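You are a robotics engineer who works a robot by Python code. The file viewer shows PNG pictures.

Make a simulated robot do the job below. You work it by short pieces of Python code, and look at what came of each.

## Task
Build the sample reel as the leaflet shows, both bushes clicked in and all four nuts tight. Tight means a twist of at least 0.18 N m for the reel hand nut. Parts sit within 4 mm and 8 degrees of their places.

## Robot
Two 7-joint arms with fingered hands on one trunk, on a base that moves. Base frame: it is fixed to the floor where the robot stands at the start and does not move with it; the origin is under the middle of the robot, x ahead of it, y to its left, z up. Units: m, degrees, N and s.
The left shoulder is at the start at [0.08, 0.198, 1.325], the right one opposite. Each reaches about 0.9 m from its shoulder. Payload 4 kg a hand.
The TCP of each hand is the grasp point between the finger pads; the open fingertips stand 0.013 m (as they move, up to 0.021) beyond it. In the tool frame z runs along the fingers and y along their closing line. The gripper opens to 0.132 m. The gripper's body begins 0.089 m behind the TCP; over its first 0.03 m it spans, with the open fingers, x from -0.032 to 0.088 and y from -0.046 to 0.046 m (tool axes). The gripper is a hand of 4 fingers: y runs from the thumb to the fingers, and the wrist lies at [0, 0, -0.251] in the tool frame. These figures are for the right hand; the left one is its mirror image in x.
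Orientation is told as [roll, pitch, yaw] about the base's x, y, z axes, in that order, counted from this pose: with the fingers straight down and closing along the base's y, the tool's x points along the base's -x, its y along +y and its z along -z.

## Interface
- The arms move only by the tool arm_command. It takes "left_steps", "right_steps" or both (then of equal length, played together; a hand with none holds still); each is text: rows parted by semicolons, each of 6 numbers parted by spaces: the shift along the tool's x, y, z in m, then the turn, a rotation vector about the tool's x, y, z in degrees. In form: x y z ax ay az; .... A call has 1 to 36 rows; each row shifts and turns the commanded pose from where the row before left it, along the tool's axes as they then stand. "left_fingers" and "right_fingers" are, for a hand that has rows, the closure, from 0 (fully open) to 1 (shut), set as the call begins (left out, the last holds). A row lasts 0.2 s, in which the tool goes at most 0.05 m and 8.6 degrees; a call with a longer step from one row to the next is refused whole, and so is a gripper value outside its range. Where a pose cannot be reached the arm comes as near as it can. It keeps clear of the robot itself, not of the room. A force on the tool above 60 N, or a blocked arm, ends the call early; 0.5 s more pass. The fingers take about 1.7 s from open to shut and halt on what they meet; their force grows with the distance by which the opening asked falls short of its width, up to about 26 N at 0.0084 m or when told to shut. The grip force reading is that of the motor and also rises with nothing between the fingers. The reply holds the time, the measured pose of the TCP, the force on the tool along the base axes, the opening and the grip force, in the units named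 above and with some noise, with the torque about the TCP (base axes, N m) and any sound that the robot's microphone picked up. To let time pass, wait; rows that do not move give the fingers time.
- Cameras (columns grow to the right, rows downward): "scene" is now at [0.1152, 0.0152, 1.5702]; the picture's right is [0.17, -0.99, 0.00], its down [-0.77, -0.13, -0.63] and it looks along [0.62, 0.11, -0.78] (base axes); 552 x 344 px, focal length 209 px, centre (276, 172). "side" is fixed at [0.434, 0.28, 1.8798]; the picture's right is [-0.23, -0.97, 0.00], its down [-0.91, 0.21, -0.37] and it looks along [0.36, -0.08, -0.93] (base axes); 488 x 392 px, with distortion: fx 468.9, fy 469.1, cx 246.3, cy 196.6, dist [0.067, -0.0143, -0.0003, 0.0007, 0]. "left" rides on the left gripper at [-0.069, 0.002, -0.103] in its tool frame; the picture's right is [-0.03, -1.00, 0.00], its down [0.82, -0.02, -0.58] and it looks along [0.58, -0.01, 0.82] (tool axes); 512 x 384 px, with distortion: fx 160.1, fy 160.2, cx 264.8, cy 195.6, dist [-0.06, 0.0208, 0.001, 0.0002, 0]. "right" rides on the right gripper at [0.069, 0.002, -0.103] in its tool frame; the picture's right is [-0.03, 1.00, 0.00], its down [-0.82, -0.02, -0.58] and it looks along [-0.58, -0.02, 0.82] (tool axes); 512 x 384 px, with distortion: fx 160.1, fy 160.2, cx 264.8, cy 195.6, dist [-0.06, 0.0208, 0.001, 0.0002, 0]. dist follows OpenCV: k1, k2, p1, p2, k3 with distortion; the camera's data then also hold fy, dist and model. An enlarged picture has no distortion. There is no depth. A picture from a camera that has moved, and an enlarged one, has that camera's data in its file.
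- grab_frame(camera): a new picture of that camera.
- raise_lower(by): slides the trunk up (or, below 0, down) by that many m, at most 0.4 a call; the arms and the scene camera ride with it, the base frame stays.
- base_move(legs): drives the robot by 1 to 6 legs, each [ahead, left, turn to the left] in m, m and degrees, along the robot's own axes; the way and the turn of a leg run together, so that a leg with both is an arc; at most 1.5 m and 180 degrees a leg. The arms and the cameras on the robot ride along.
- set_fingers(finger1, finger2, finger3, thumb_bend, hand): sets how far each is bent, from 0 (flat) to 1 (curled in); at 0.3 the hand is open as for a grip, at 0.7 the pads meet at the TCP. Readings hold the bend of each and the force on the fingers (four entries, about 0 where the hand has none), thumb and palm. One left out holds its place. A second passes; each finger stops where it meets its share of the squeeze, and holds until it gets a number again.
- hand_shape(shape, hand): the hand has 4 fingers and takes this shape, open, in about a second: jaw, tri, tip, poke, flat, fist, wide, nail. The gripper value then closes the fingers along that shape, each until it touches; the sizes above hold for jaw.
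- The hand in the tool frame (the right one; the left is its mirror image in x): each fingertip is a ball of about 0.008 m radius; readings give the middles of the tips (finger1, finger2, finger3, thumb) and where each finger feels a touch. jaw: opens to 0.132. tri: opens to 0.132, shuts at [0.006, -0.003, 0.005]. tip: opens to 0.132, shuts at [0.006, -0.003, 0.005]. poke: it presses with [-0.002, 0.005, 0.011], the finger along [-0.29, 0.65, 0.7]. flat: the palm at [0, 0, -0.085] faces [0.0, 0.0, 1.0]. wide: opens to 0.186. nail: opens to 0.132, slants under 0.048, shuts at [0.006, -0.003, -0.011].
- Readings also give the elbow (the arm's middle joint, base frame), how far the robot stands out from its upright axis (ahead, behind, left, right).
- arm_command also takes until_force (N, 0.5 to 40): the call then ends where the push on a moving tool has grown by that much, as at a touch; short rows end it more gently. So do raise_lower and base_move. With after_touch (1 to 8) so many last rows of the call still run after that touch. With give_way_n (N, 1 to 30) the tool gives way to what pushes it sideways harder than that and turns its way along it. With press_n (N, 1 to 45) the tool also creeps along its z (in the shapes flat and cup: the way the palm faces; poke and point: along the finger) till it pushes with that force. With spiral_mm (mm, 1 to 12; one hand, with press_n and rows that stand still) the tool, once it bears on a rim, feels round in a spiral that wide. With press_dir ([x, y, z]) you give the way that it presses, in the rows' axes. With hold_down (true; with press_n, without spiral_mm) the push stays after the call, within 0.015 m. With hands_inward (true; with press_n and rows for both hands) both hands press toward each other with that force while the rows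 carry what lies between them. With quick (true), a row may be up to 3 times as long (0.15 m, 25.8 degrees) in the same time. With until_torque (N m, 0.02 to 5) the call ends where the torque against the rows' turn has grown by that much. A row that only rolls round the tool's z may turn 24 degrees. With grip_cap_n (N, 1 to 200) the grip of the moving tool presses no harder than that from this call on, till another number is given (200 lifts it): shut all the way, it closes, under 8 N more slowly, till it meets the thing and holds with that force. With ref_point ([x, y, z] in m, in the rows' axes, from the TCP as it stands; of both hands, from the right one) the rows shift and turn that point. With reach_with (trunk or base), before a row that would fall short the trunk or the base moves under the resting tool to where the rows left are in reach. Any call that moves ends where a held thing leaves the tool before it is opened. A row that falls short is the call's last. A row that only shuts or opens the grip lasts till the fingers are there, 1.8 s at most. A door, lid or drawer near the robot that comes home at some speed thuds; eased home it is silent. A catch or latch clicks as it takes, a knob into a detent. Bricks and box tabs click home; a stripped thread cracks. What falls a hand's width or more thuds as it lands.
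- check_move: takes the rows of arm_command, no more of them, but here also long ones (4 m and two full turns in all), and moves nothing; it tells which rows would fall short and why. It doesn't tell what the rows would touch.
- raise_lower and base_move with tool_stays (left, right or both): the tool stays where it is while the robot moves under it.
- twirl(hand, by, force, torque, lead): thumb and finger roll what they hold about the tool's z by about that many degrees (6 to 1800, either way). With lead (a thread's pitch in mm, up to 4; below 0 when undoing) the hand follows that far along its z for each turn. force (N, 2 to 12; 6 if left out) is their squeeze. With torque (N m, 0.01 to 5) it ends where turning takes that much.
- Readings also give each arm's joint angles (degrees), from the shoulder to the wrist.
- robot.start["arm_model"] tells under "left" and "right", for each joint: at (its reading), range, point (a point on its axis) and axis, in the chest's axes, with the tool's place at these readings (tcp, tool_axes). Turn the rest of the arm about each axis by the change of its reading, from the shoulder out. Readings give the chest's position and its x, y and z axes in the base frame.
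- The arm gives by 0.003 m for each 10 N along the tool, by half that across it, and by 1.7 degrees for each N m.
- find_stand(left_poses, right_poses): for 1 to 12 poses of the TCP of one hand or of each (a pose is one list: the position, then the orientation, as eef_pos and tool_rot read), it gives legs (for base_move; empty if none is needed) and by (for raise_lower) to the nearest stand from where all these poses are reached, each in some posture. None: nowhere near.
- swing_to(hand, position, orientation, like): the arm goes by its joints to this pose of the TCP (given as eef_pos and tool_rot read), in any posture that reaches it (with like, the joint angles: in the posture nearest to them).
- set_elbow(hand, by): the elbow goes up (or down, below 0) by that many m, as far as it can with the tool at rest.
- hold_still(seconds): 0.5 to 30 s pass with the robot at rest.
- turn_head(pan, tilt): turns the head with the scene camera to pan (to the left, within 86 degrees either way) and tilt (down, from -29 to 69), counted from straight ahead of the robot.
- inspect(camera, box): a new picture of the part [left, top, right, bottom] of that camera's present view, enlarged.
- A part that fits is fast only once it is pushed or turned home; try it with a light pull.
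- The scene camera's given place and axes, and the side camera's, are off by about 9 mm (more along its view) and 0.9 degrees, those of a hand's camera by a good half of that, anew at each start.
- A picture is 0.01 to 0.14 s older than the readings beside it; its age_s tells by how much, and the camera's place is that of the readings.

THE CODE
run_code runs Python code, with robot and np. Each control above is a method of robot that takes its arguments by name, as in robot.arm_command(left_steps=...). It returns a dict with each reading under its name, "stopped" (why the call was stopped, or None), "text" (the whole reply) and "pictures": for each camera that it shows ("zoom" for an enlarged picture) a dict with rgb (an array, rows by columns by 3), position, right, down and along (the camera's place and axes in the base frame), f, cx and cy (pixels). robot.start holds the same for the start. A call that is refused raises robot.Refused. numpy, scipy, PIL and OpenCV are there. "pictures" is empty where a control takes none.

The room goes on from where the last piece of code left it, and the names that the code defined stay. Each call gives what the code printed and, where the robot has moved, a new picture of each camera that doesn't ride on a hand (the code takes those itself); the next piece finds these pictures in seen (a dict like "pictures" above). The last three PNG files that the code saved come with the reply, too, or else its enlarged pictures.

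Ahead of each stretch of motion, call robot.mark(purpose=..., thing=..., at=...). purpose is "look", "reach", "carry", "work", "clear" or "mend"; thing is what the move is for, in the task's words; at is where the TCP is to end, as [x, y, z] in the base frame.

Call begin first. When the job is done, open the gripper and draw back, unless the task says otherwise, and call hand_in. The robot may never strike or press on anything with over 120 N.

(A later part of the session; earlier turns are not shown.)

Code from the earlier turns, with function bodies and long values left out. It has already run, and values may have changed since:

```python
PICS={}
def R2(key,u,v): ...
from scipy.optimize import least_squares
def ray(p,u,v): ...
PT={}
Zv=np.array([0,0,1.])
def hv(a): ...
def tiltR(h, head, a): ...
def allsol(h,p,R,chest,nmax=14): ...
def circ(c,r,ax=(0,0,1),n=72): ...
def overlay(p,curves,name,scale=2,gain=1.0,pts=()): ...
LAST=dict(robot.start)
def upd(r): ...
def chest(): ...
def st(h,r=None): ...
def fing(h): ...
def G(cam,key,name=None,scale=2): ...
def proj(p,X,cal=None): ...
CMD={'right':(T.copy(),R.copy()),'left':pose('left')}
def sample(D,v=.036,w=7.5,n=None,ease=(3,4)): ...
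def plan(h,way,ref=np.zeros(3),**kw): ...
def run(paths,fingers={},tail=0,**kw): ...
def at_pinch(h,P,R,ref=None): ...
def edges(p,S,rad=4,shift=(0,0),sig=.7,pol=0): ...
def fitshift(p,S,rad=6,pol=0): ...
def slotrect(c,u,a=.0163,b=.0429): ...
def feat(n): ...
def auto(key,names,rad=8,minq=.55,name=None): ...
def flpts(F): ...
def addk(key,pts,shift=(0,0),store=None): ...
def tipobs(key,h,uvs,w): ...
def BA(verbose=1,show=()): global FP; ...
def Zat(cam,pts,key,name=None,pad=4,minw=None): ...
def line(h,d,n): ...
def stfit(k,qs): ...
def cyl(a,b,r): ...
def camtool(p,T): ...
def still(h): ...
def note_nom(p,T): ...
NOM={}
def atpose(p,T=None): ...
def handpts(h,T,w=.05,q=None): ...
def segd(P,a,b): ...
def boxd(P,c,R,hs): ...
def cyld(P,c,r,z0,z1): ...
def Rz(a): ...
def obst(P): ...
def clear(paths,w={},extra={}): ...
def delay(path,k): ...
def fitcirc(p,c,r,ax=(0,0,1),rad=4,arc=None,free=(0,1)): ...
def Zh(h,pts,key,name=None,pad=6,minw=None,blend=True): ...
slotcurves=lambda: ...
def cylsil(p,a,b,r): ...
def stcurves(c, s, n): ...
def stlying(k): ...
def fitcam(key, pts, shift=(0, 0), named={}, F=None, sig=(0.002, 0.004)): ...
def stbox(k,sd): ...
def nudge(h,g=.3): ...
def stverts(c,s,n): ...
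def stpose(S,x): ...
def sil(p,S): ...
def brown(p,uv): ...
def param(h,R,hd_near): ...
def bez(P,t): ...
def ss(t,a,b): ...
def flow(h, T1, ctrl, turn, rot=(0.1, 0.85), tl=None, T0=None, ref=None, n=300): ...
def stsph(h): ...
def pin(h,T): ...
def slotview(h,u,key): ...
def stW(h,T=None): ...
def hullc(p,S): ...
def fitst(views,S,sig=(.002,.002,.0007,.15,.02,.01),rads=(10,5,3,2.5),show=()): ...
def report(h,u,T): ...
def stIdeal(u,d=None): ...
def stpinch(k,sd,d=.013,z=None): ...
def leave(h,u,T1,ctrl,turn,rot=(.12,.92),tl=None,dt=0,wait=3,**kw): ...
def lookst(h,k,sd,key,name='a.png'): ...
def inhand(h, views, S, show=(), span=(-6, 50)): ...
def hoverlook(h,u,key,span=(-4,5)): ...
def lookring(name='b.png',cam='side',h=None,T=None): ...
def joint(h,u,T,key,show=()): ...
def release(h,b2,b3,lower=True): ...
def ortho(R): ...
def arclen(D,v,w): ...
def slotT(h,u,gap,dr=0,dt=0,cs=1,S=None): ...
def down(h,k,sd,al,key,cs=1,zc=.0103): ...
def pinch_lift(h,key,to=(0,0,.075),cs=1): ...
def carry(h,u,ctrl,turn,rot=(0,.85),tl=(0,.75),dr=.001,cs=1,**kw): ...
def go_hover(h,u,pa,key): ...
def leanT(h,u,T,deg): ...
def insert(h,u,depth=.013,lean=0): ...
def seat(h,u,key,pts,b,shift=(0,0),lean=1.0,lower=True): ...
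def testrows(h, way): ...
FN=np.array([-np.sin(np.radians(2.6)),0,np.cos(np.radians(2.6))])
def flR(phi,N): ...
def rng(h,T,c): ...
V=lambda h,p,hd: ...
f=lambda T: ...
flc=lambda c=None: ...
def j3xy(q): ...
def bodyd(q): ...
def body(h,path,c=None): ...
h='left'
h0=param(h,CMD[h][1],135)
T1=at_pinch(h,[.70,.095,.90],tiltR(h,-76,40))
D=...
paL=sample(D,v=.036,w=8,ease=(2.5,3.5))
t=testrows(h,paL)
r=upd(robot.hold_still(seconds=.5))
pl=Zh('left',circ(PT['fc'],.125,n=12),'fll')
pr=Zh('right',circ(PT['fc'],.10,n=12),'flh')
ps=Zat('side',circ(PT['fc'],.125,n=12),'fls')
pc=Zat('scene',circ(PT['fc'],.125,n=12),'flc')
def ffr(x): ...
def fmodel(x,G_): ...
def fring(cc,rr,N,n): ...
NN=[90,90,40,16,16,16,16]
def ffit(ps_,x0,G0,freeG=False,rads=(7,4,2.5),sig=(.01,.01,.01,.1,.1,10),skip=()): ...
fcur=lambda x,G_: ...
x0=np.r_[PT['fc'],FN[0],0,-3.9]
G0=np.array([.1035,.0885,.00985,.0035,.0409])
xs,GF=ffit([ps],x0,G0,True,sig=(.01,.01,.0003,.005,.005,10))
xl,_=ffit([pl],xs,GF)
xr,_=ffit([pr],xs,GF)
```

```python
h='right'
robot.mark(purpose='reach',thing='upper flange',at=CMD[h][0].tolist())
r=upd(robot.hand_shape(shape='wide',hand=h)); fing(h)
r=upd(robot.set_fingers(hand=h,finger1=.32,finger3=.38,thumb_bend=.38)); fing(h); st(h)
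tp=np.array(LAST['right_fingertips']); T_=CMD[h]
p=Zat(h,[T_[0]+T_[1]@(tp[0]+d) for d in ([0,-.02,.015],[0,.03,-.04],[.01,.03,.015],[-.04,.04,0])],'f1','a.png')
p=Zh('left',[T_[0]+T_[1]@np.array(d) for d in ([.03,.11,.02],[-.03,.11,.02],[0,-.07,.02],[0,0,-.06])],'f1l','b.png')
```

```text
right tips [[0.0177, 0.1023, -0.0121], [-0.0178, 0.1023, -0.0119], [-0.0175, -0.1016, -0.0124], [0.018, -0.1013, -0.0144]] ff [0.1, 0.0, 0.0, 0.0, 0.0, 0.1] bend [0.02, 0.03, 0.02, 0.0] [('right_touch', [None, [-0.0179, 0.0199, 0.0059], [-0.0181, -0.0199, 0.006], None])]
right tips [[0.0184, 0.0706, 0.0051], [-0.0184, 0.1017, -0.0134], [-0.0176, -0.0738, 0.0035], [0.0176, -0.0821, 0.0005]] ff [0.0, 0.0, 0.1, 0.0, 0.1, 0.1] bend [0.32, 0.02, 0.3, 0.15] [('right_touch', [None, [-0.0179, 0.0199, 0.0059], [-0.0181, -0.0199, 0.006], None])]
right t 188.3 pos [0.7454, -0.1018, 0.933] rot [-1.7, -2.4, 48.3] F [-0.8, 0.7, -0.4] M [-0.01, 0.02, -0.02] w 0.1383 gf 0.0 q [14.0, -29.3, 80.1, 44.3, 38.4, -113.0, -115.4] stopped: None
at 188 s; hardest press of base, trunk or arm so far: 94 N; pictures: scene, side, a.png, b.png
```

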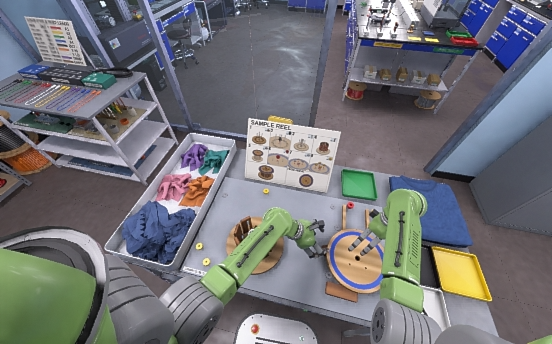

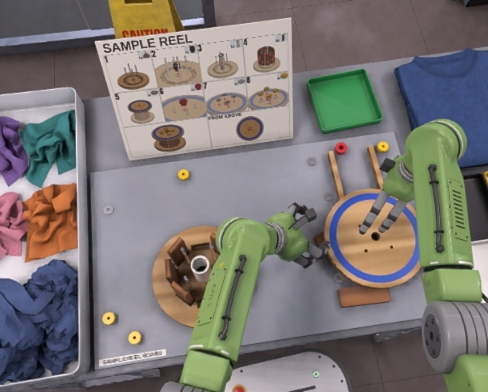

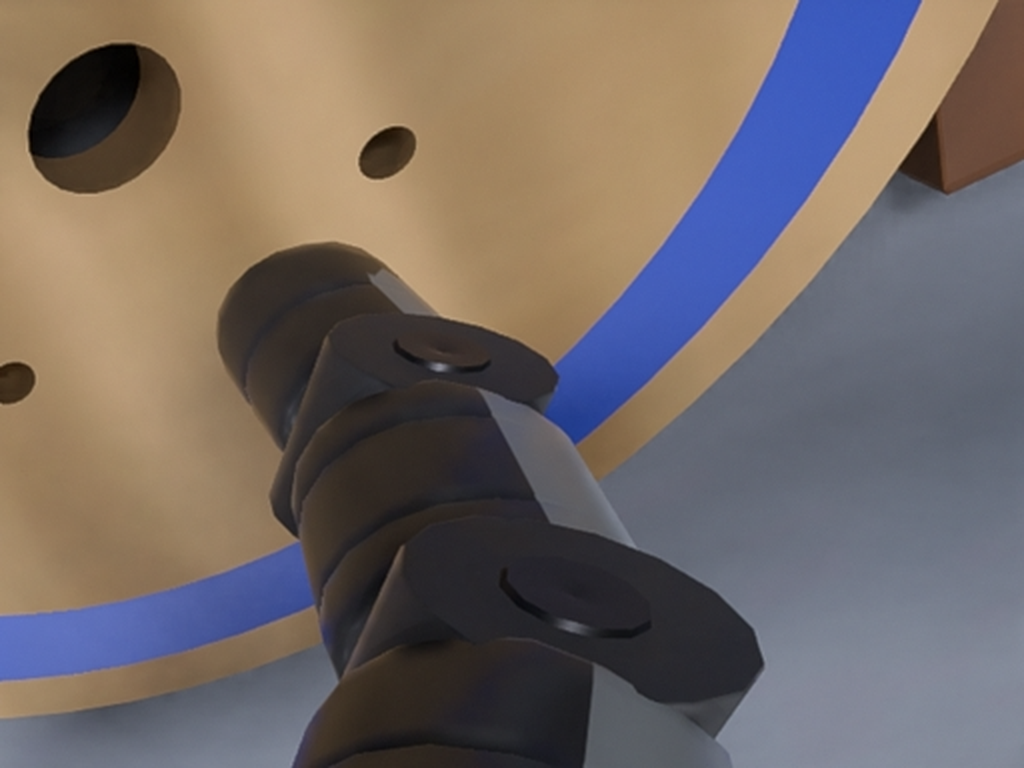

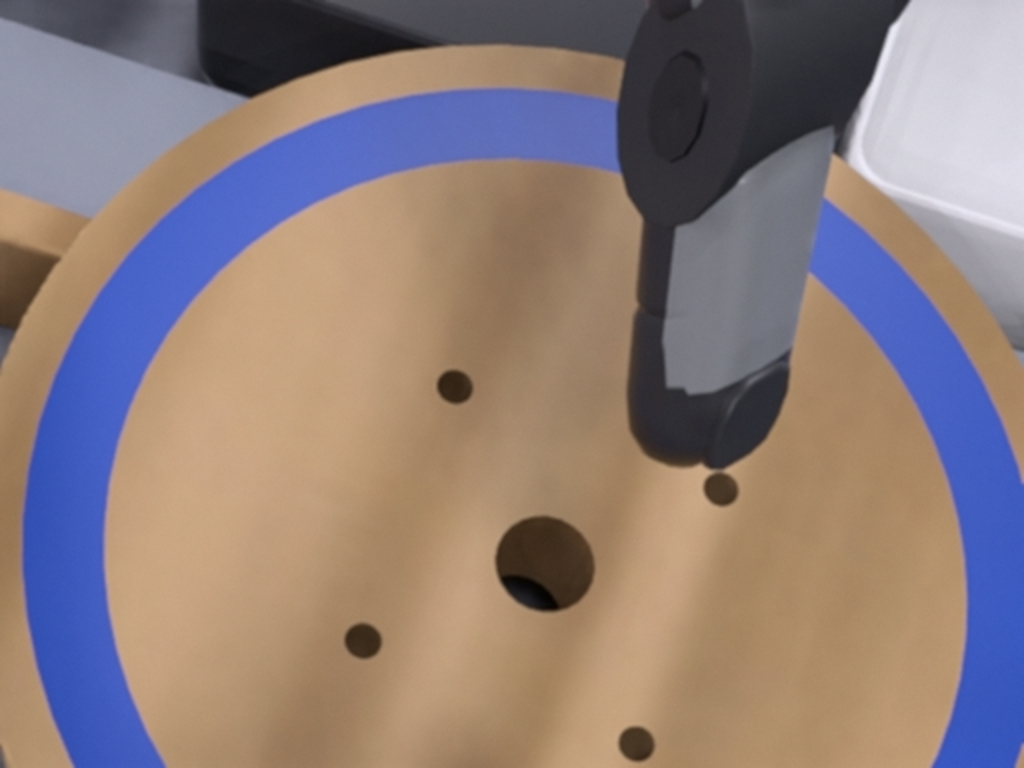

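```python
print(r['text'])
g=robot.grab_frame(camera='right'); print([k for k in g.keys()]); 
p=G('right','rr','a.png')
o,d=R2('f1',445,352); 
pt=atpose(PICS['f1'])
for nm,uv in (('DIP',(445,352)),('PIP',(577,598))):
    o,d=ray(pt,uv[0]/2,uv[1]/2)
    for X in (.028,.030): print(nm,X,o+d*(X-o[0])/d[0])
print(proj(pt,tp[0])*2)
```

```text
clock: 188.3
left_eef_pos: [0.7029, 0.084, 0.9171]
left_tool_rot: [0.4, -40.0, -76.4]
left_contact_force: [0.9, 0.7, -0.1]
left_mean force: [-0.15, -0.18, 0.04]
left_moment: [0.0, -0.03, 0.0]
left_grip_width: 0.0573
left_gripper_force: 0.0
left_shape: jaw
left_bend: [0.52, 0.53, 0.53, 0.53]
left_finger forces: [0.0, 0.0, 0.1, 0.1, 0.1, 0.0]
left_fingertips: [[-0.0183, 0.0379, 0.0051], [0.0179, 0.0373, 0.0049], [0.0183, -0.0355, 0.0054], [-0.0175, -0.0375, 0.0052]]
left_joint angles: [-25.6, -42.4, 94.8, 23.3, 54.7, -62.8, 39.6]
left_elbow: [0.4032, 0.3672, 1.2229]
right_eef_pos: [0.7454, -0.1018, 0.933]
right_tool_rot: [-1.7, -2.4, 48.3]
right_contact_force: [-0.8, 0.7, -0.4]
right_mean force: [0.06, 0.0, 0.16]
right_moment: [-0.01, 0.02, -0.02]
right_grip_width: 0.1383
right_gripper_force: 0.0
right_shape: fingers
right_bend: [0.32, 0.02, 0.3, 0.15]
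right_finger forces: [0.0, 0.0, 0.1, 0.0, 0.1, 0.1]
right_fingertips: [[0.0184, 0.0706, 0.0051], [-0.0184, 0.1017, -0.0134], [-0.0176, -0.0738, 0.0035], [0.0176, -0.0821, 0.0005]]
right_joint angles: [14.0, -29.3, 80.1, 44.3, 38.4, -113.0, -115.4]
right_elbow: [0.4324, -0.027, 1.1918]
trunk travel left (down, up): [-0.827, 0.013]
robot x, y, heading: [0.2812, 0.188, -0.1]
stands out: [0.541, 0.275, 0.322, 0.368]
chest position: [0.2862, 0.1865, 1.4184]
chest axes: [[1.0, -0.0037, -0.0014], [0.0037, 1.0, 0.0005], [0.0014, -0.0005, 1.0]]
head pan, tilt: [9.8, 51.0]
hardest press of base, trunk or arm so far: 94 N
stops so far: 3
['stopped', 'text', 'taken', 'pictures']
DIP 0.028 [ 0.028   0.067  -0.0214]
DIP 0.03 [ 0.03    0.064  -0.0253]
PIP 0.028 [ 0.028   0.0574 -0.0509]
PIP 0.03 [ 0.03    0.0548 -0.0534]
[287.2168 317.6102]
at 188 s; hardest press of base, trunk or arm so far: 94 N; pictures: a.png
```

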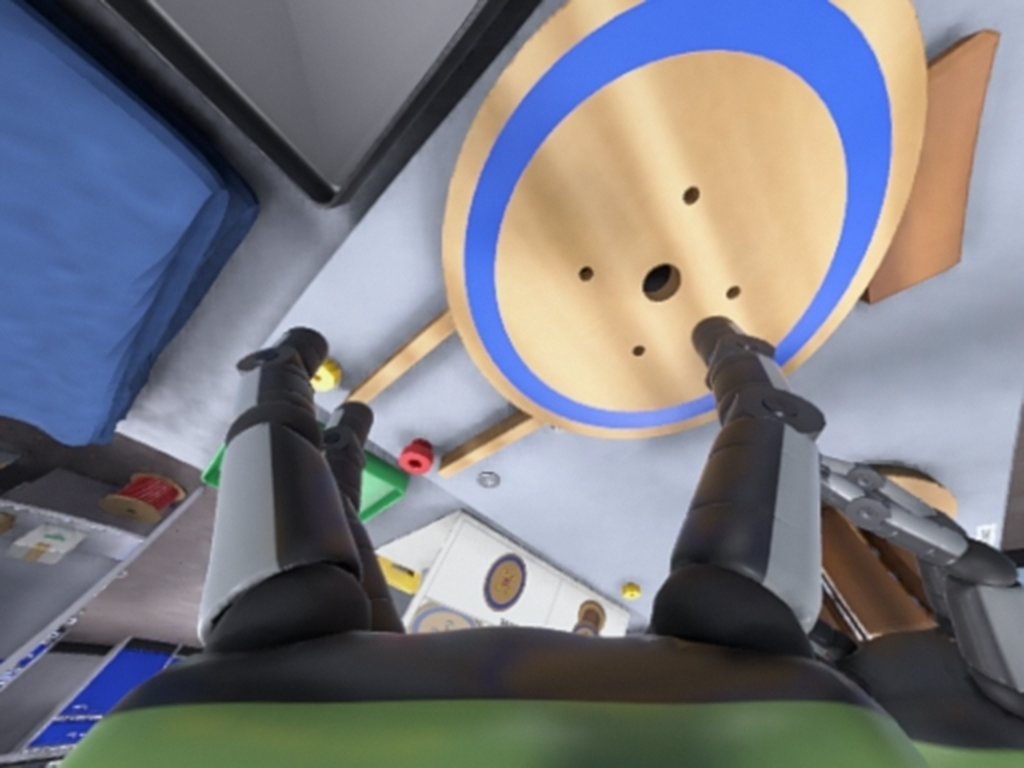

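```python
r=upd(robot.set_fingers(hand=h,finger1=.41,finger3=.35,thumb_bend=.32)); fing(h)
pr=Zh('right',circ(PT['fc'],.10,n=12),'flh'); xr,_=ffit([pr],xr,GF); CMD[h]=(pr['T'][0],ortho(pr['T'][1]))
c,N,a,b=ffr(xr); Rg=flR(-133,N); HF=np.array([.018,.0562,.005])
T1=(c+N*.021-Rg@HF,Rg)
pa=plan(h,[T1],v=.014,ease=(1.5,2.5)); body(h,pa[::2])
robot.mark(purpose='reach',thing='upper flange',at=pa[-1][0].tolist())
r=run({h:pa}); fing(h); nudge(h)
def fltool(h,key,x,pts=None,name=None):
    # flange pose in the tool frame, from the hand camera only
    c,N,a,b=ffr(x); p=Zh(h,circ(c,.105,n=12),key); x2,_=ffit([p],x,GF); T=p['T']; c,N,a,b=ffr(x2)
    S=(T[1].T@(c-T[0]),T[1].T@N,T[1].T@a); print('flange in tool: c mm',S[0]*1e3,'N',S[1],'yaw',np.degrees(np.arctan2(S[2][1],S[2][0])))
    if name: overlay(p,fcur(x2,GF),name)
    return x2,S,T
xr,S,T=fltool(h,'flh2',xr,name='b.png')
tp=np.array(LAST['right_fingertips'])
p=atpose(Zat(h,[CMD[h][0]+CMD[h][1]@(tp[0]+d) for d in ([0,-.02,.03],[0,.02,-.025],[.015,.02,.03])],'f1'))
overlay(p,[circ(tp[0],.008,tp[0]-NOM[h][0]),circ(S[0],.00994,S[1])],'a.png',gain=1.4)
```

```text
right tips [[0.0182, 0.0558, 0.0052], [-0.0184, 0.1017, -0.0134], [-0.018, -0.066, 0.0047], [0.0179, -0.0706, 0.0051]] ff [0.0, 0.1, 0.1, 0.0, 0.1, 0.0] bend [0.41, 0.02, 0.35, 0.31] [('right_touch', [None, [-0.0179, 0.0199, 0.0059], [-0.0181, -0.0199, 0.006], None])]
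ffit [ 0.6814 -0.0666  0.865  -0.0432  0.0049 -4.0519] G [103.56  87.93   9.94   3.48  40.91] n 269 med 0.08
right upper arm margin mm: likely [31. 32. 29.] worst [28. 25. 22.]
right t 191.0 pos [0.733, -0.0905, 0.8924] rot [-2.1, -1.8, 47.1] F [-0.3, -0.1, -0.5] M [-0.01, 0.04, 0.01] w 0.1122 gf 0.1 q [12.3, -30.7, 75.1, 45.7, 33.7, -105.7, -116.1] stopped: None
   err mm [-0.6067  1.072  -1.0487] deg [ 0.1642 -0.2905  0.0454] rows 5
TEXT: ["right joints allow a turn about the tool's z of: [290.0, -60.0]", 'hardest press of base, trunk or arm so far: 94 N', 'stops so far: 3']
right tips [[0.0182, 0.0558, 0.0052], [-0.0184, 0.1017, -0.0134], [-0.018, -0.066, 0.0047], [0.0179, -0.0706, 0.0051]] ff [0.0, 0.1, 0.0, 0.0, 0.0, 0.0] bend [0.41, 0.02, 0.35, 0.31] [('right_touch', [None, [-0.0179, 0.0199, 0.0059], [-0.0181, -0.0199, 0.006], None])]
ffit [ 0.6816 -0.066   0.8653 -0.0412  0.0022 -4.0588] G [103.56  87.93   9.94   3.48  40.91] n 252 med 0.1
flange in tool: c mm [18.318  55.8599 24.9711] N [-0.0029 -0.0063 -1.    ] yaw -128.93422303865634
at 191 s; hardest press of base, trunk or arm so far: 94 N; pictures: scene, side, b.png, a.png
```

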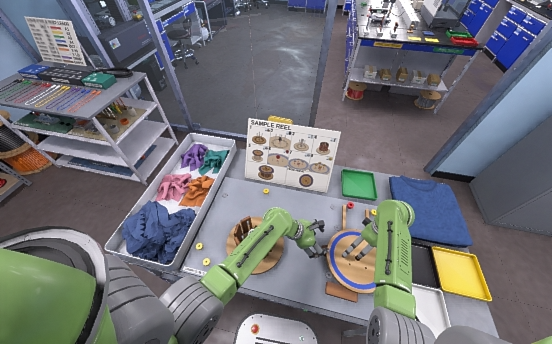

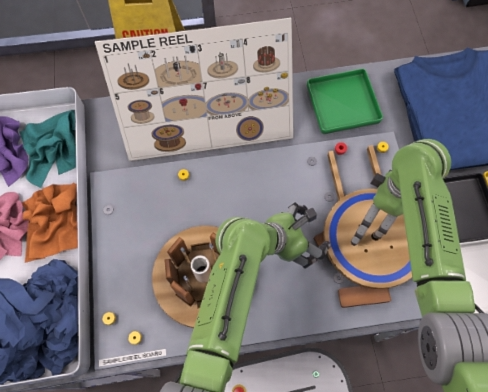

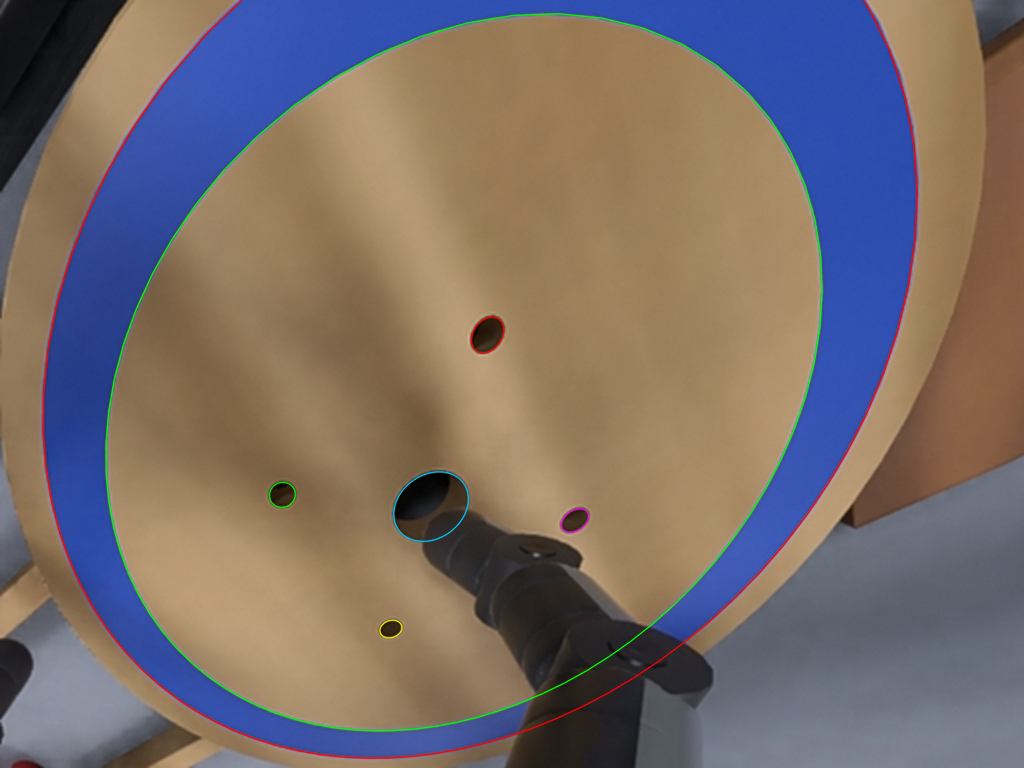

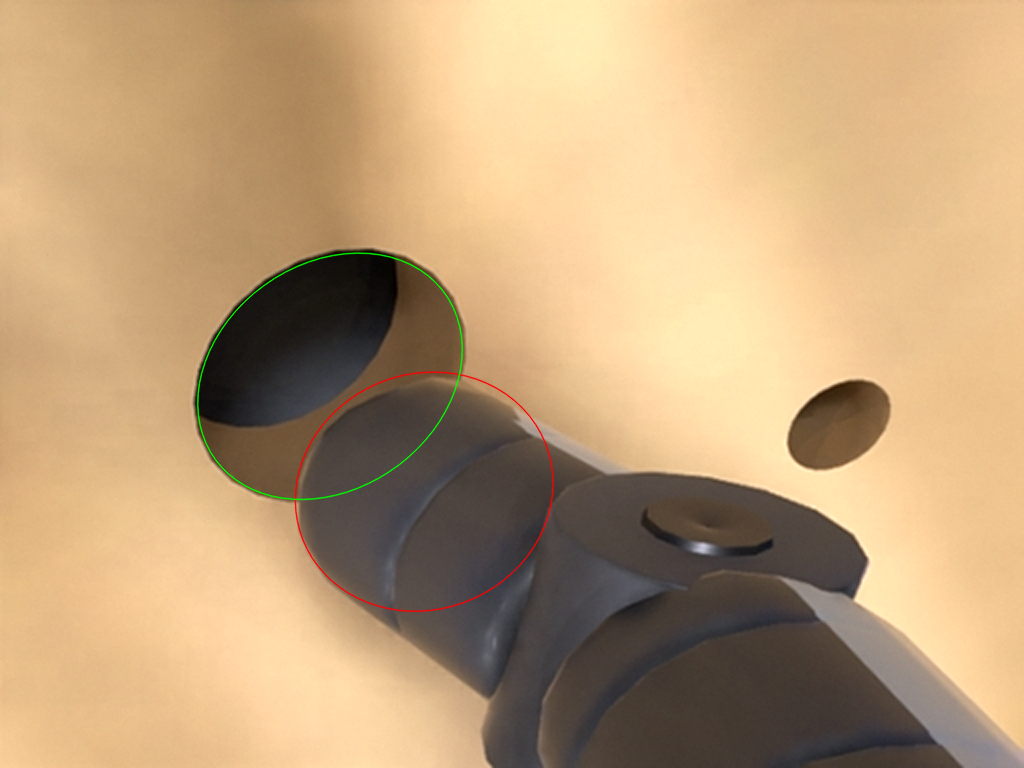

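```python
d=CMD[h][1]@np.array([.0001,-.0003,.0268]); pa=[(CMD[h][0]+d*s_,CMD[h][1]) for s_ in (0,.15,.33,.51,.69,.86,1)]
robot.mark(purpose='reach',thing='upper flange',at=pa[-1][0].tolist())
r=run({h:pa},until_force=3,grip_cap_n=200); fing(h)
xr,S,T=fltool(h,'flh3',xr,name='b.png')
p=atpose(Zat(h,[CMD[h][0]+CMD[h][1]@(tp[0]+d) for d in ([0,-.02,.015],[0,.02,-.025],[.015,.02,.015])],'f1')); overlay(p,[circ(S[0],.00994,S[1])],'a.png',gain=1.2)
p=Zh('left',circ(PT['fc']+[0,0,.01],.06,n=8),'fll','c.png')
```

```text
right t 192.7 pos [0.7345, -0.0913, 0.8665] rot [-2.1, -1.6, 47.1] F [0.9, -0.8, 1.2] M [0.01, 0.03, 0.04] w 0.1112 gf 0.0 q [12.4, -27.9, 70.8, 44.0, 31.8, -101.5, -118.2] stopped: None
   err mm [-0.2729  0.3347  0.1311] deg [-0.0316 -0.0672  0.0319] rows 6
TEXT: ["right joints allow a turn about the tool's z of: [290.0, -60.0]", 'hardest press of base, trunk or arm so far: 94 N', 'stops so far: 3']
right tips [[0.0179, 0.0551, 0.0062], [-0.0184, 0.1017, -0.0134], [-0.018, -0.066, 0.0047], [0.0179, -0.0706, 0.0051]] ff [0.6, 0.0, 0.0, 0.0, 0.0, 0.1] bend [0.41, 0.02, 0.35, 0.31] [('right_touch', [[0.0175, 0.0661, -0.0006], None, None, None])]
ffit [ 0.6818 -0.0658  0.8649 -0.0431  0.0026 -4.0121] G [103.56  87.93   9.94   3.48  40.91] n 224 med 0.15
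flange in tool: c mm [17.3887 55.9184 -0.2399] N [-0.0006 -0.0026 -1.    ] yaw -128.9400929032395
at 193 s; hardest press of base, trunk or arm so far: 94 N; pictures: scene, side, b.png, a.png, c.png
```

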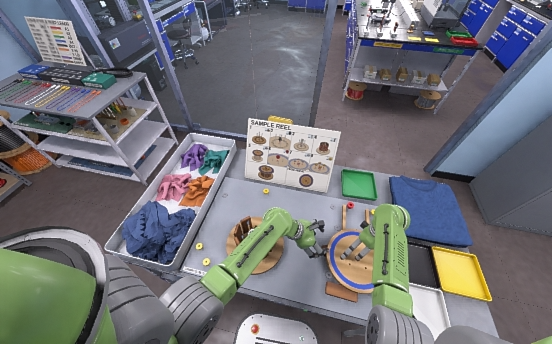

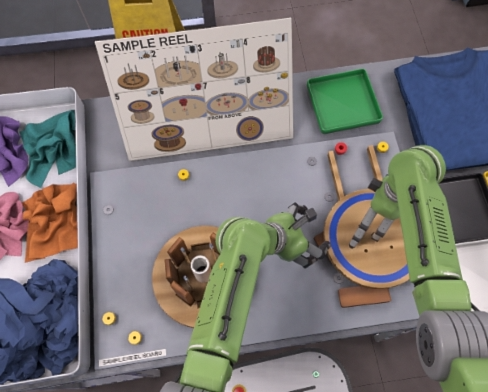

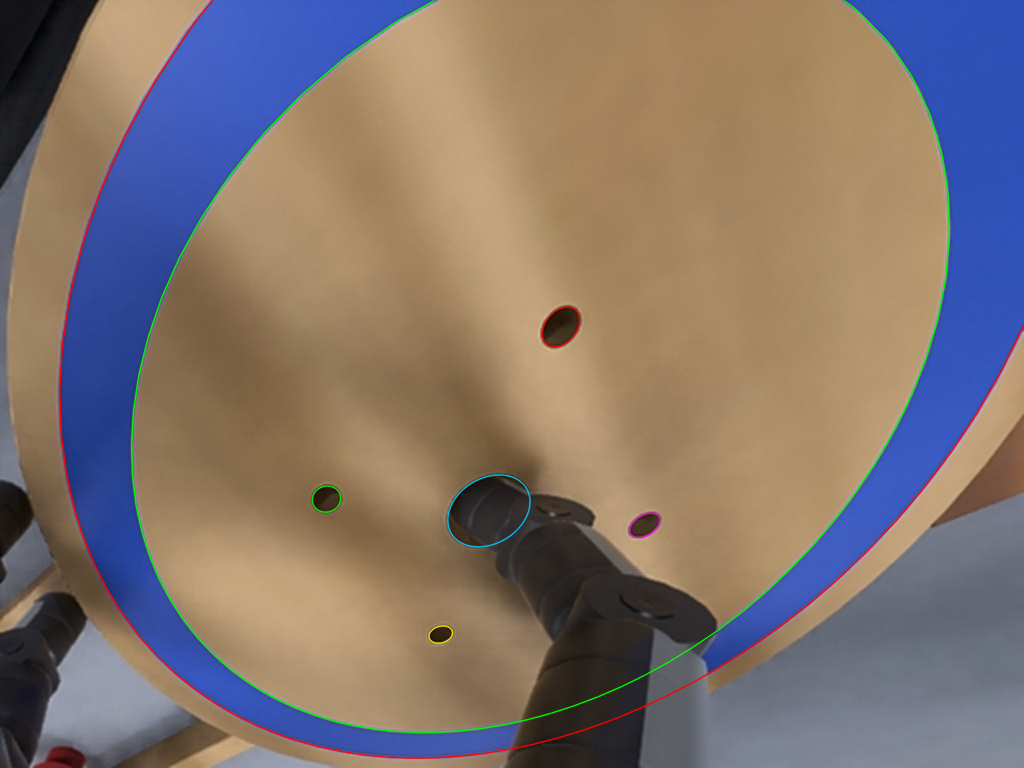

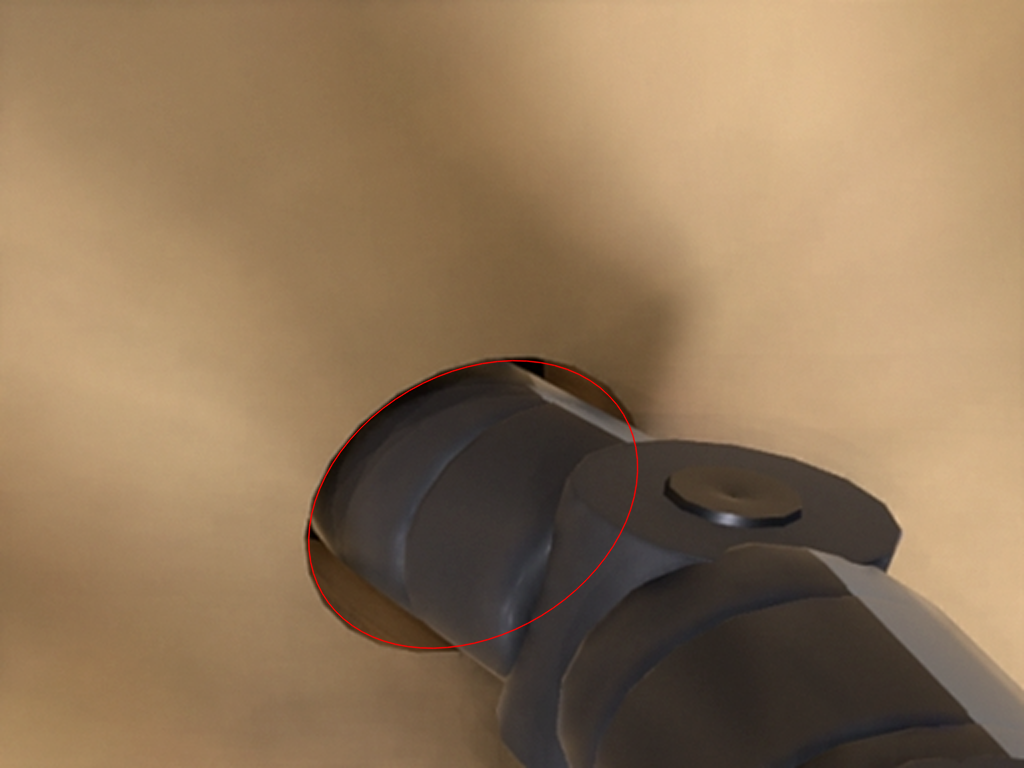

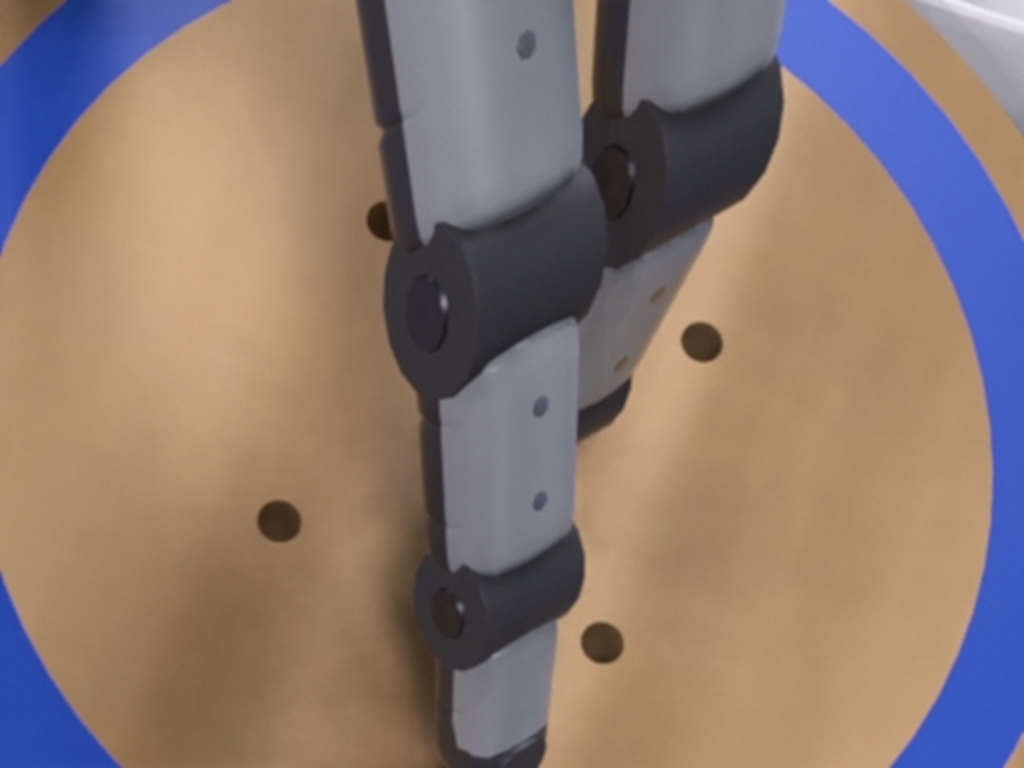

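```python
robot.mark(purpose='reach',thing='upper flange',at=CMD[h][0].tolist())
r=upd(robot.set_fingers(hand=h,finger1=.50,finger3=.46,thumb_bend=.43)); fing(h); st(h)
xr,S,T=fltool(h,'flh4',xr,name='b.png'); p=G('right','rr','a.png')
```

```text
right tips [[0.0181, 0.0508, 0.0066], [-0.0184, 0.1017, -0.0134], [-0.0181, -0.0594, 0.006], [0.0183, -0.0647, 0.0039]] ff [8.9, 0.0, 4.5, 0.0, 4.8, 0.0] bend [0.44, 0.02, 0.39, 0.35] [('right_touch', [[0.0172, 0.0444, 0.0063], None, [-0.0163, -0.0538, 0.0062], [0.0177, -0.0586, 0.0045]])]
right t 193.8 pos [0.7345, -0.0912, 0.8665] rot [-1.9, -1.6, 46.9] F [-0.5, 0.1, -0.6] M [0.11, 0.09, -0.06] w 0.1001 gf 9.0 q [12.4, -27.8, 70.8, 43.8, 32.0, -101.6, -118.0] stopped: None
ffit [ 0.682  -0.0661  0.865  -0.0438  0.0052 -3.9424] G [103.56  87.93   9.94   3.48  40.91] n 228 med 0.15
flange in tool: c mm [17.6667 55.4725 -0.3159] N [-0.002   0.0017 -1.    ] yaw -129.13299900968036
at 194 s; hardest press of base, trunk or arm so far: 94 N; pictures: scene, side, b.png, a.png
```

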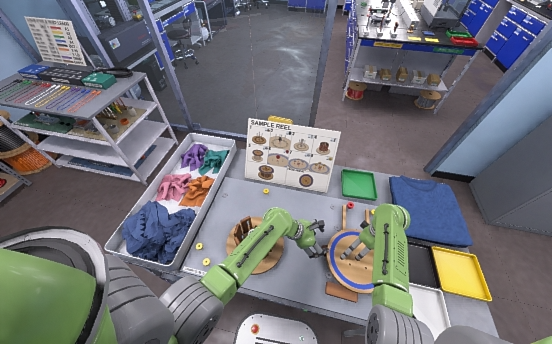

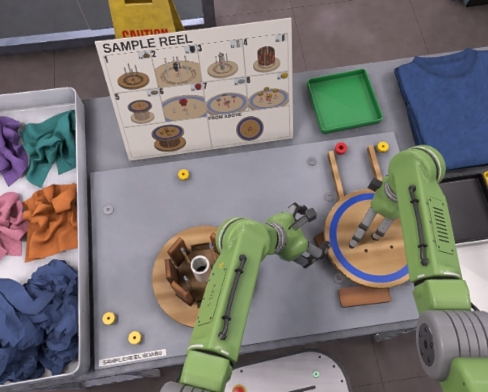

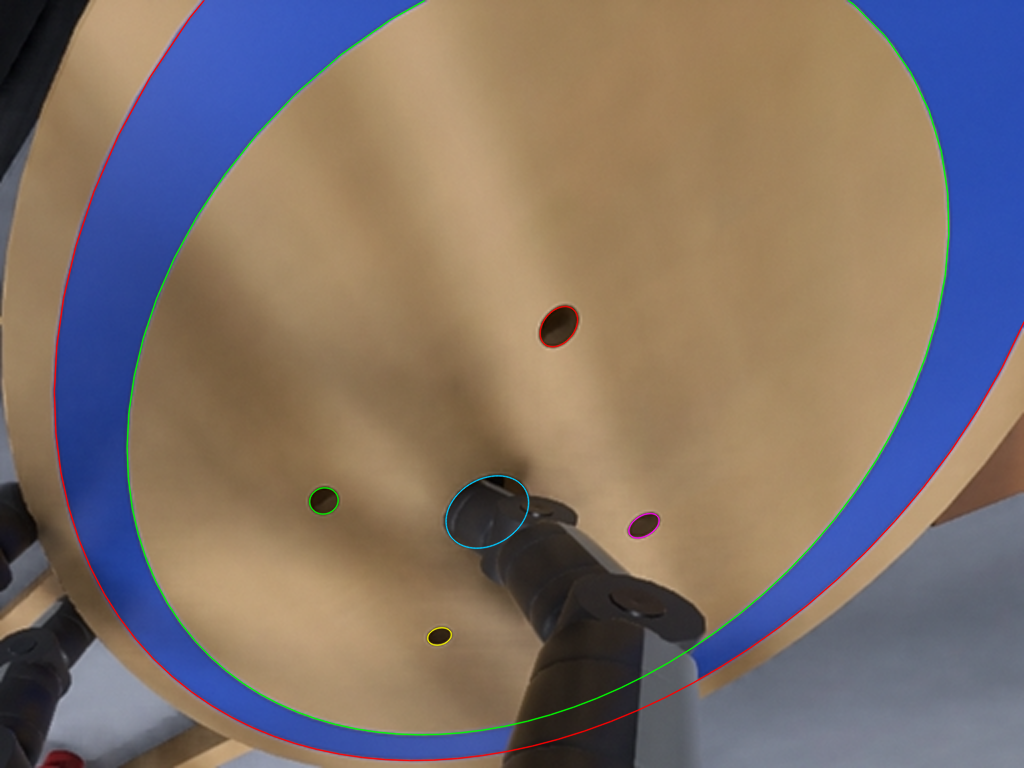

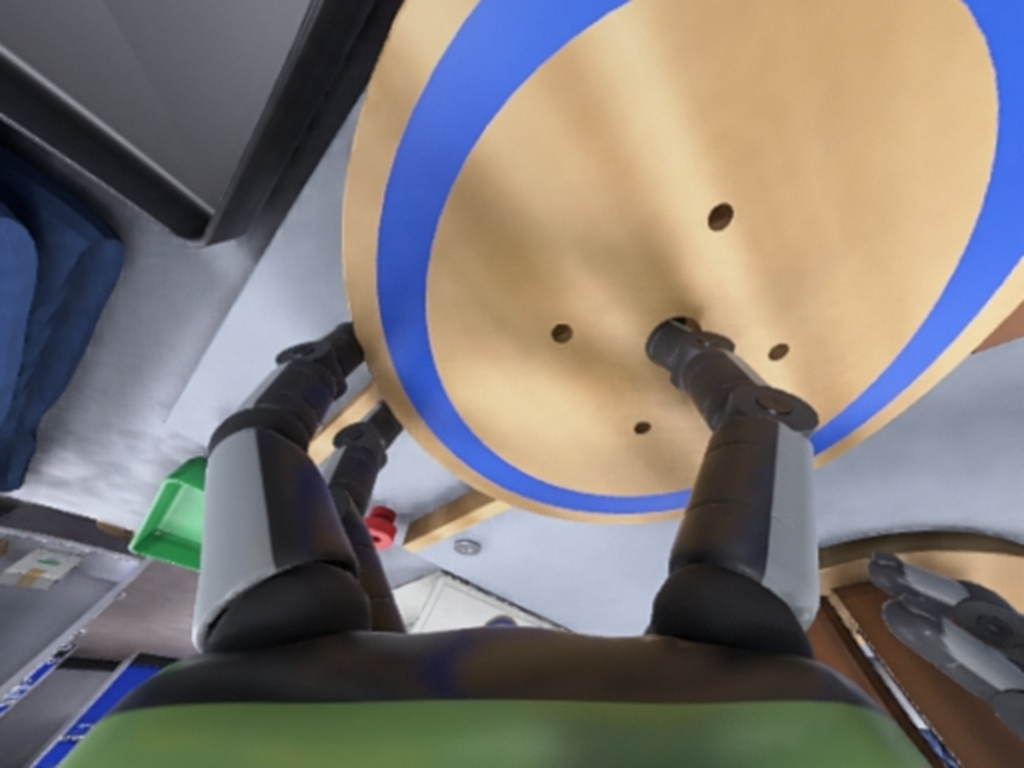

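```python
r=upd(robot.set_fingers(hand=h,finger1=.8,finger3=.8,thumb_bend=.8)); fing(h); st(h); print(LAST['right_mean force'])
xr,S,T=fltool(h,'flh4',xr); p=G('right','rr','a.png')
```

```text
right tips [[0.0174, 0.0545, 0.0063], [-0.0184, 0.1017, -0.0134], [-0.0188, -0.0554, 0.0063], [0.0178, -0.0605, 0.0053]] ff [10.3, 0.0, 5.0, 0.1, 6.7, 0.0] bend [0.42, 0.02, 0.41, 0.36] [('right_touch', [[0.0179, 0.0482, 0.0062], None, [-0.0158, -0.0502, 0.0052], [0.0183, -0.0559, 0.0045]])]
right t 194.7 pos [0.7347, -0.0914, 0.8665] rot [-1.9, -1.7, 47.0] F [1.2, 0.5, -0.4] M [0.08, 0.11, 0.01] w 0.1001 gf 11.2 q [12.4, -27.7, 70.8, 43.9, 31.9, -101.7, -118.2] stopped: None
[0.93, -0.49, -0.04]
ffit [ 0.6797 -0.0643  0.8649 -0.0437  0.0028 -3.7229] G [103.56  87.93   9.94   3.48  40.91] n 229 med 0.17
flange in tool: c mm [17.8401 59.0387 -0.2421] N [-0.0008 -0.0003 -1.    ] yaw -129.26952298640293
at 195 s; hardest press of base, trunk or arm so far: 94 N; pictures: scene, side, a.png
```

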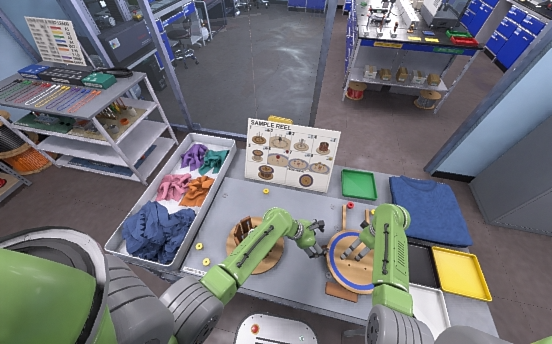

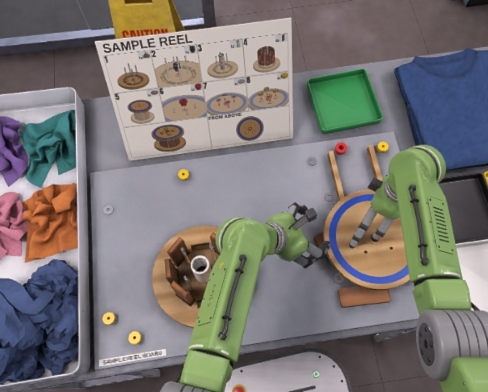

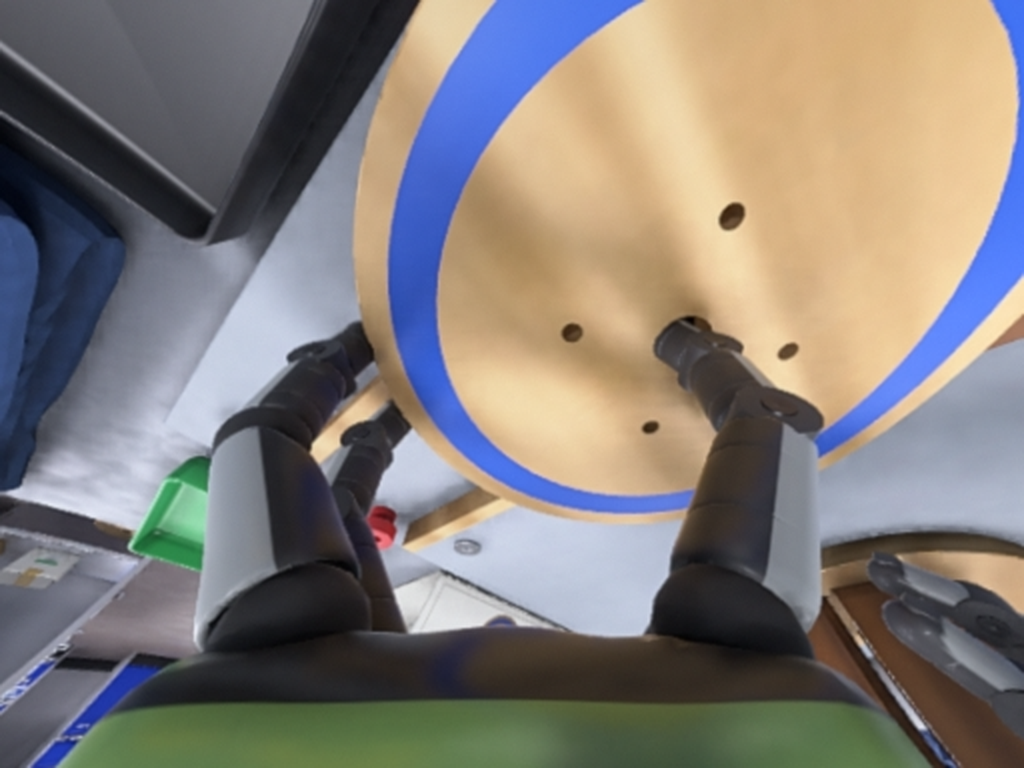

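```python
S0=S; pa=[(CMD[h][0]+Zv*s_,CMD[h][1]) for s_ in (0,.001,.003,.006,.009,.012)]
robot.mark(purpose='carry',thing='upper flange',at=pa[-1][0].tolist())
r=run({h:pa},tail=3); fing(h); print(LAST['right_mean force'])
x_=xr.copy(); x_[2]+=.009
xr,S,T=fltool(h,'flh5',x_,name='b.png'); p=G('right','rr','a.png')
```

```text
right t 196.8 pos [0.7359, -0.0906, 0.879] rot [-2.1, -1.4, 47.0] F [-1.0, 0.1, -3.4] M [-0.1, -0.24, 0.01] w 0.1002 gf 11.1 q [12.3, -28.8, 72.7, 44.6, 32.7, -103.7, -117.0] stopped: None
   err mm [1.1271 1.0347 0.6311] deg [-0.178   0.0692 -0.068 ] rows 8
TEXT: ["right joints allow a turn about the tool's z of: [290.0, -60.0]", 'hardest press of base, trunk or arm so far: 94 N', 'stops so far: 3']
right tips [[0.0174, 0.0545, 0.0063], [-0.0184, 0.1017, -0.0134], [-0.0188, -0.0554, 0.0063], [0.0178, -0.0605, 0.0053]] ff [11.0, 0.0, 4.9, 0.0, 6.0, 0.0] bend [0.42, 0.02, 0.41, 0.36] [('right_touch', [[0.0177, 0.0489, 0.0063], None, [-0.0158, -0.0503, 0.006], [0.0177, -0.0558, 0.0046]])]
[0.06, 0.24, -3.83]
ffit [ 0.68   -0.0636  0.8747 -0.0603  0.0123 -3.7283] G [103.56  87.93   9.94   3.48  40.91] n 220 med 0.15
flange in tool: c mm [17.9451 59.2519  1.4647] N [ 0.0058  0.0159 -0.9999] yaw -129.29015868902601
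at 197 s; hardest press of base, trunk or arm so far: 94 N; pictures: scene, side, b.png, a.png
```

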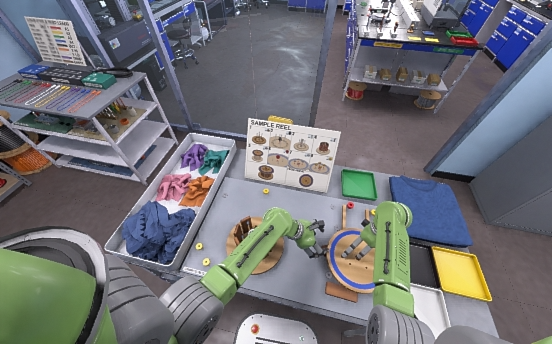

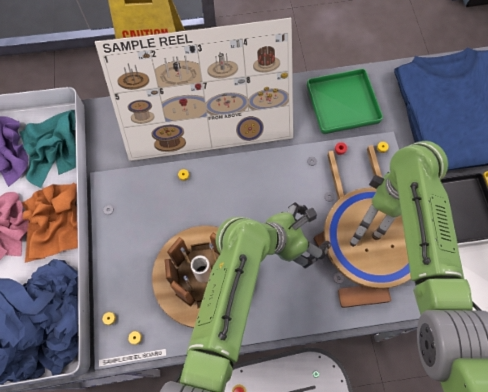

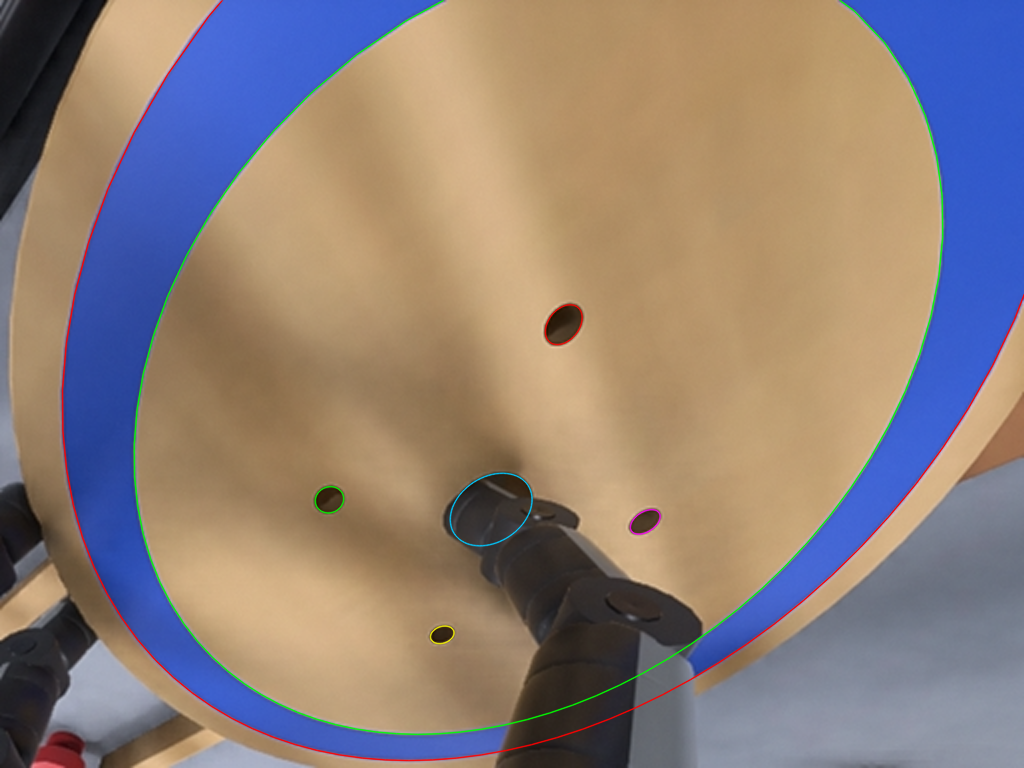

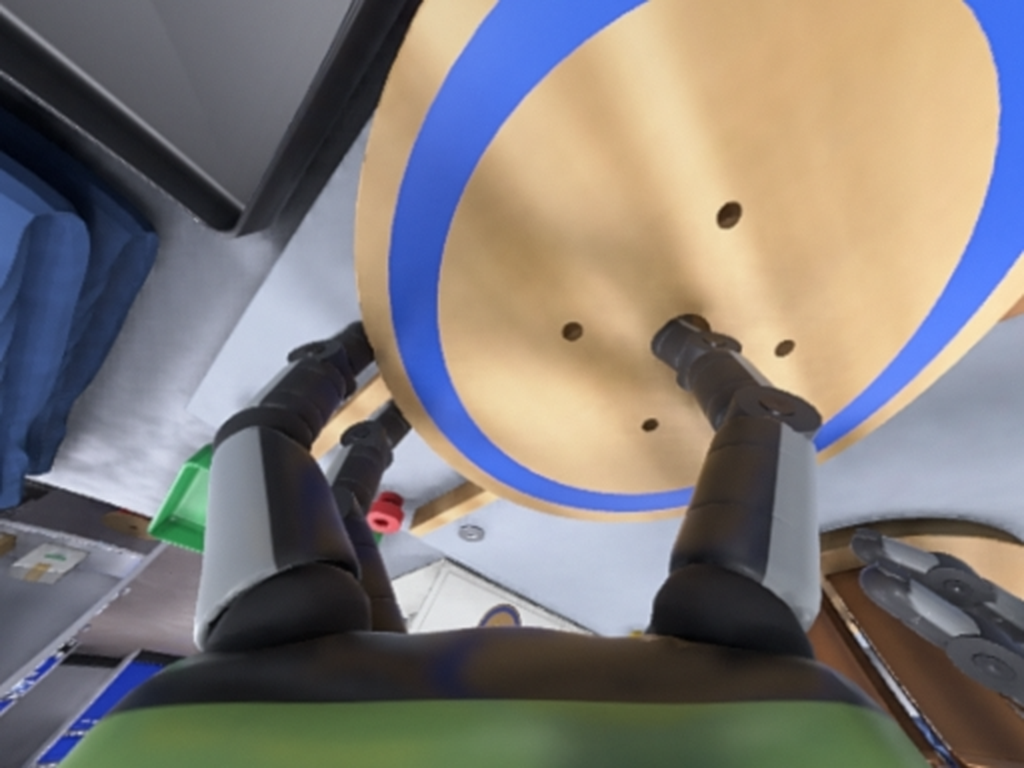

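```python
xr,S,T=fltool(h,'flh6',xr)
r=upd(robot.hold_still(seconds=1.5)); fing(h); st(h); print(LAST['right_mean force'])
xr,S,T=fltool(h,'flh7',xr)
```

```text
ffit [ 0.68   -0.0636  0.8747 -0.0603  0.0123 -3.7275] G [103.56  87.93   9.94   3.48  40.91] n 223 med 0.15
flange in tool: c mm [17.9855 59.2783  1.4717] N [ 0.0058  0.0158 -0.9999] yaw -129.2907728469688
right tips [[0.0174, 0.0545, 0.0063], [-0.0184, 0.1017, -0.0134], [-0.0188, -0.0554, 0.0063], [0.0178, -0.0605, 0.0053]] ff [11.1, 0.0, 4.9, 0.1, 6.0, 0.0] bend [0.42, 0.02, 0.41, 0.36] [('right_touch', [[0.0183, 0.049, 0.0066], None, [-0.0159, -0.0498, 0.0064], [0.0188, -0.0558, 0.0041]])]
right t 198.3 pos [0.7359, -0.0905, 0.8789] rot [-2.2, -1.5, 47.1] F [-0.3, -0.6, -4.7] M [-0.11, -0.22, -0.04] w 0.1002 gf 11.5 q [12.2, -28.8, 72.7, 44.6, 32.6, -103.7, -117.0] stopped: None
[0.02, 0.0, -4.11]
ffit [ 0.6799 -0.0636  0.8746 -0.0609  0.0126 -3.6943] G [103.56  87.93   9.94   3.48  40.91] n 223 med 0.15
flange in tool: c mm [17.9792 59.2788  1.4782] N [ 0.0054  0.0159 -0.9999] yaw -129.2892090081586
at 198 s; hardest press of base, trunk or arm so far: 94 N; pictures: scene, side, 557_zoom.png, 560_zoom.png
```

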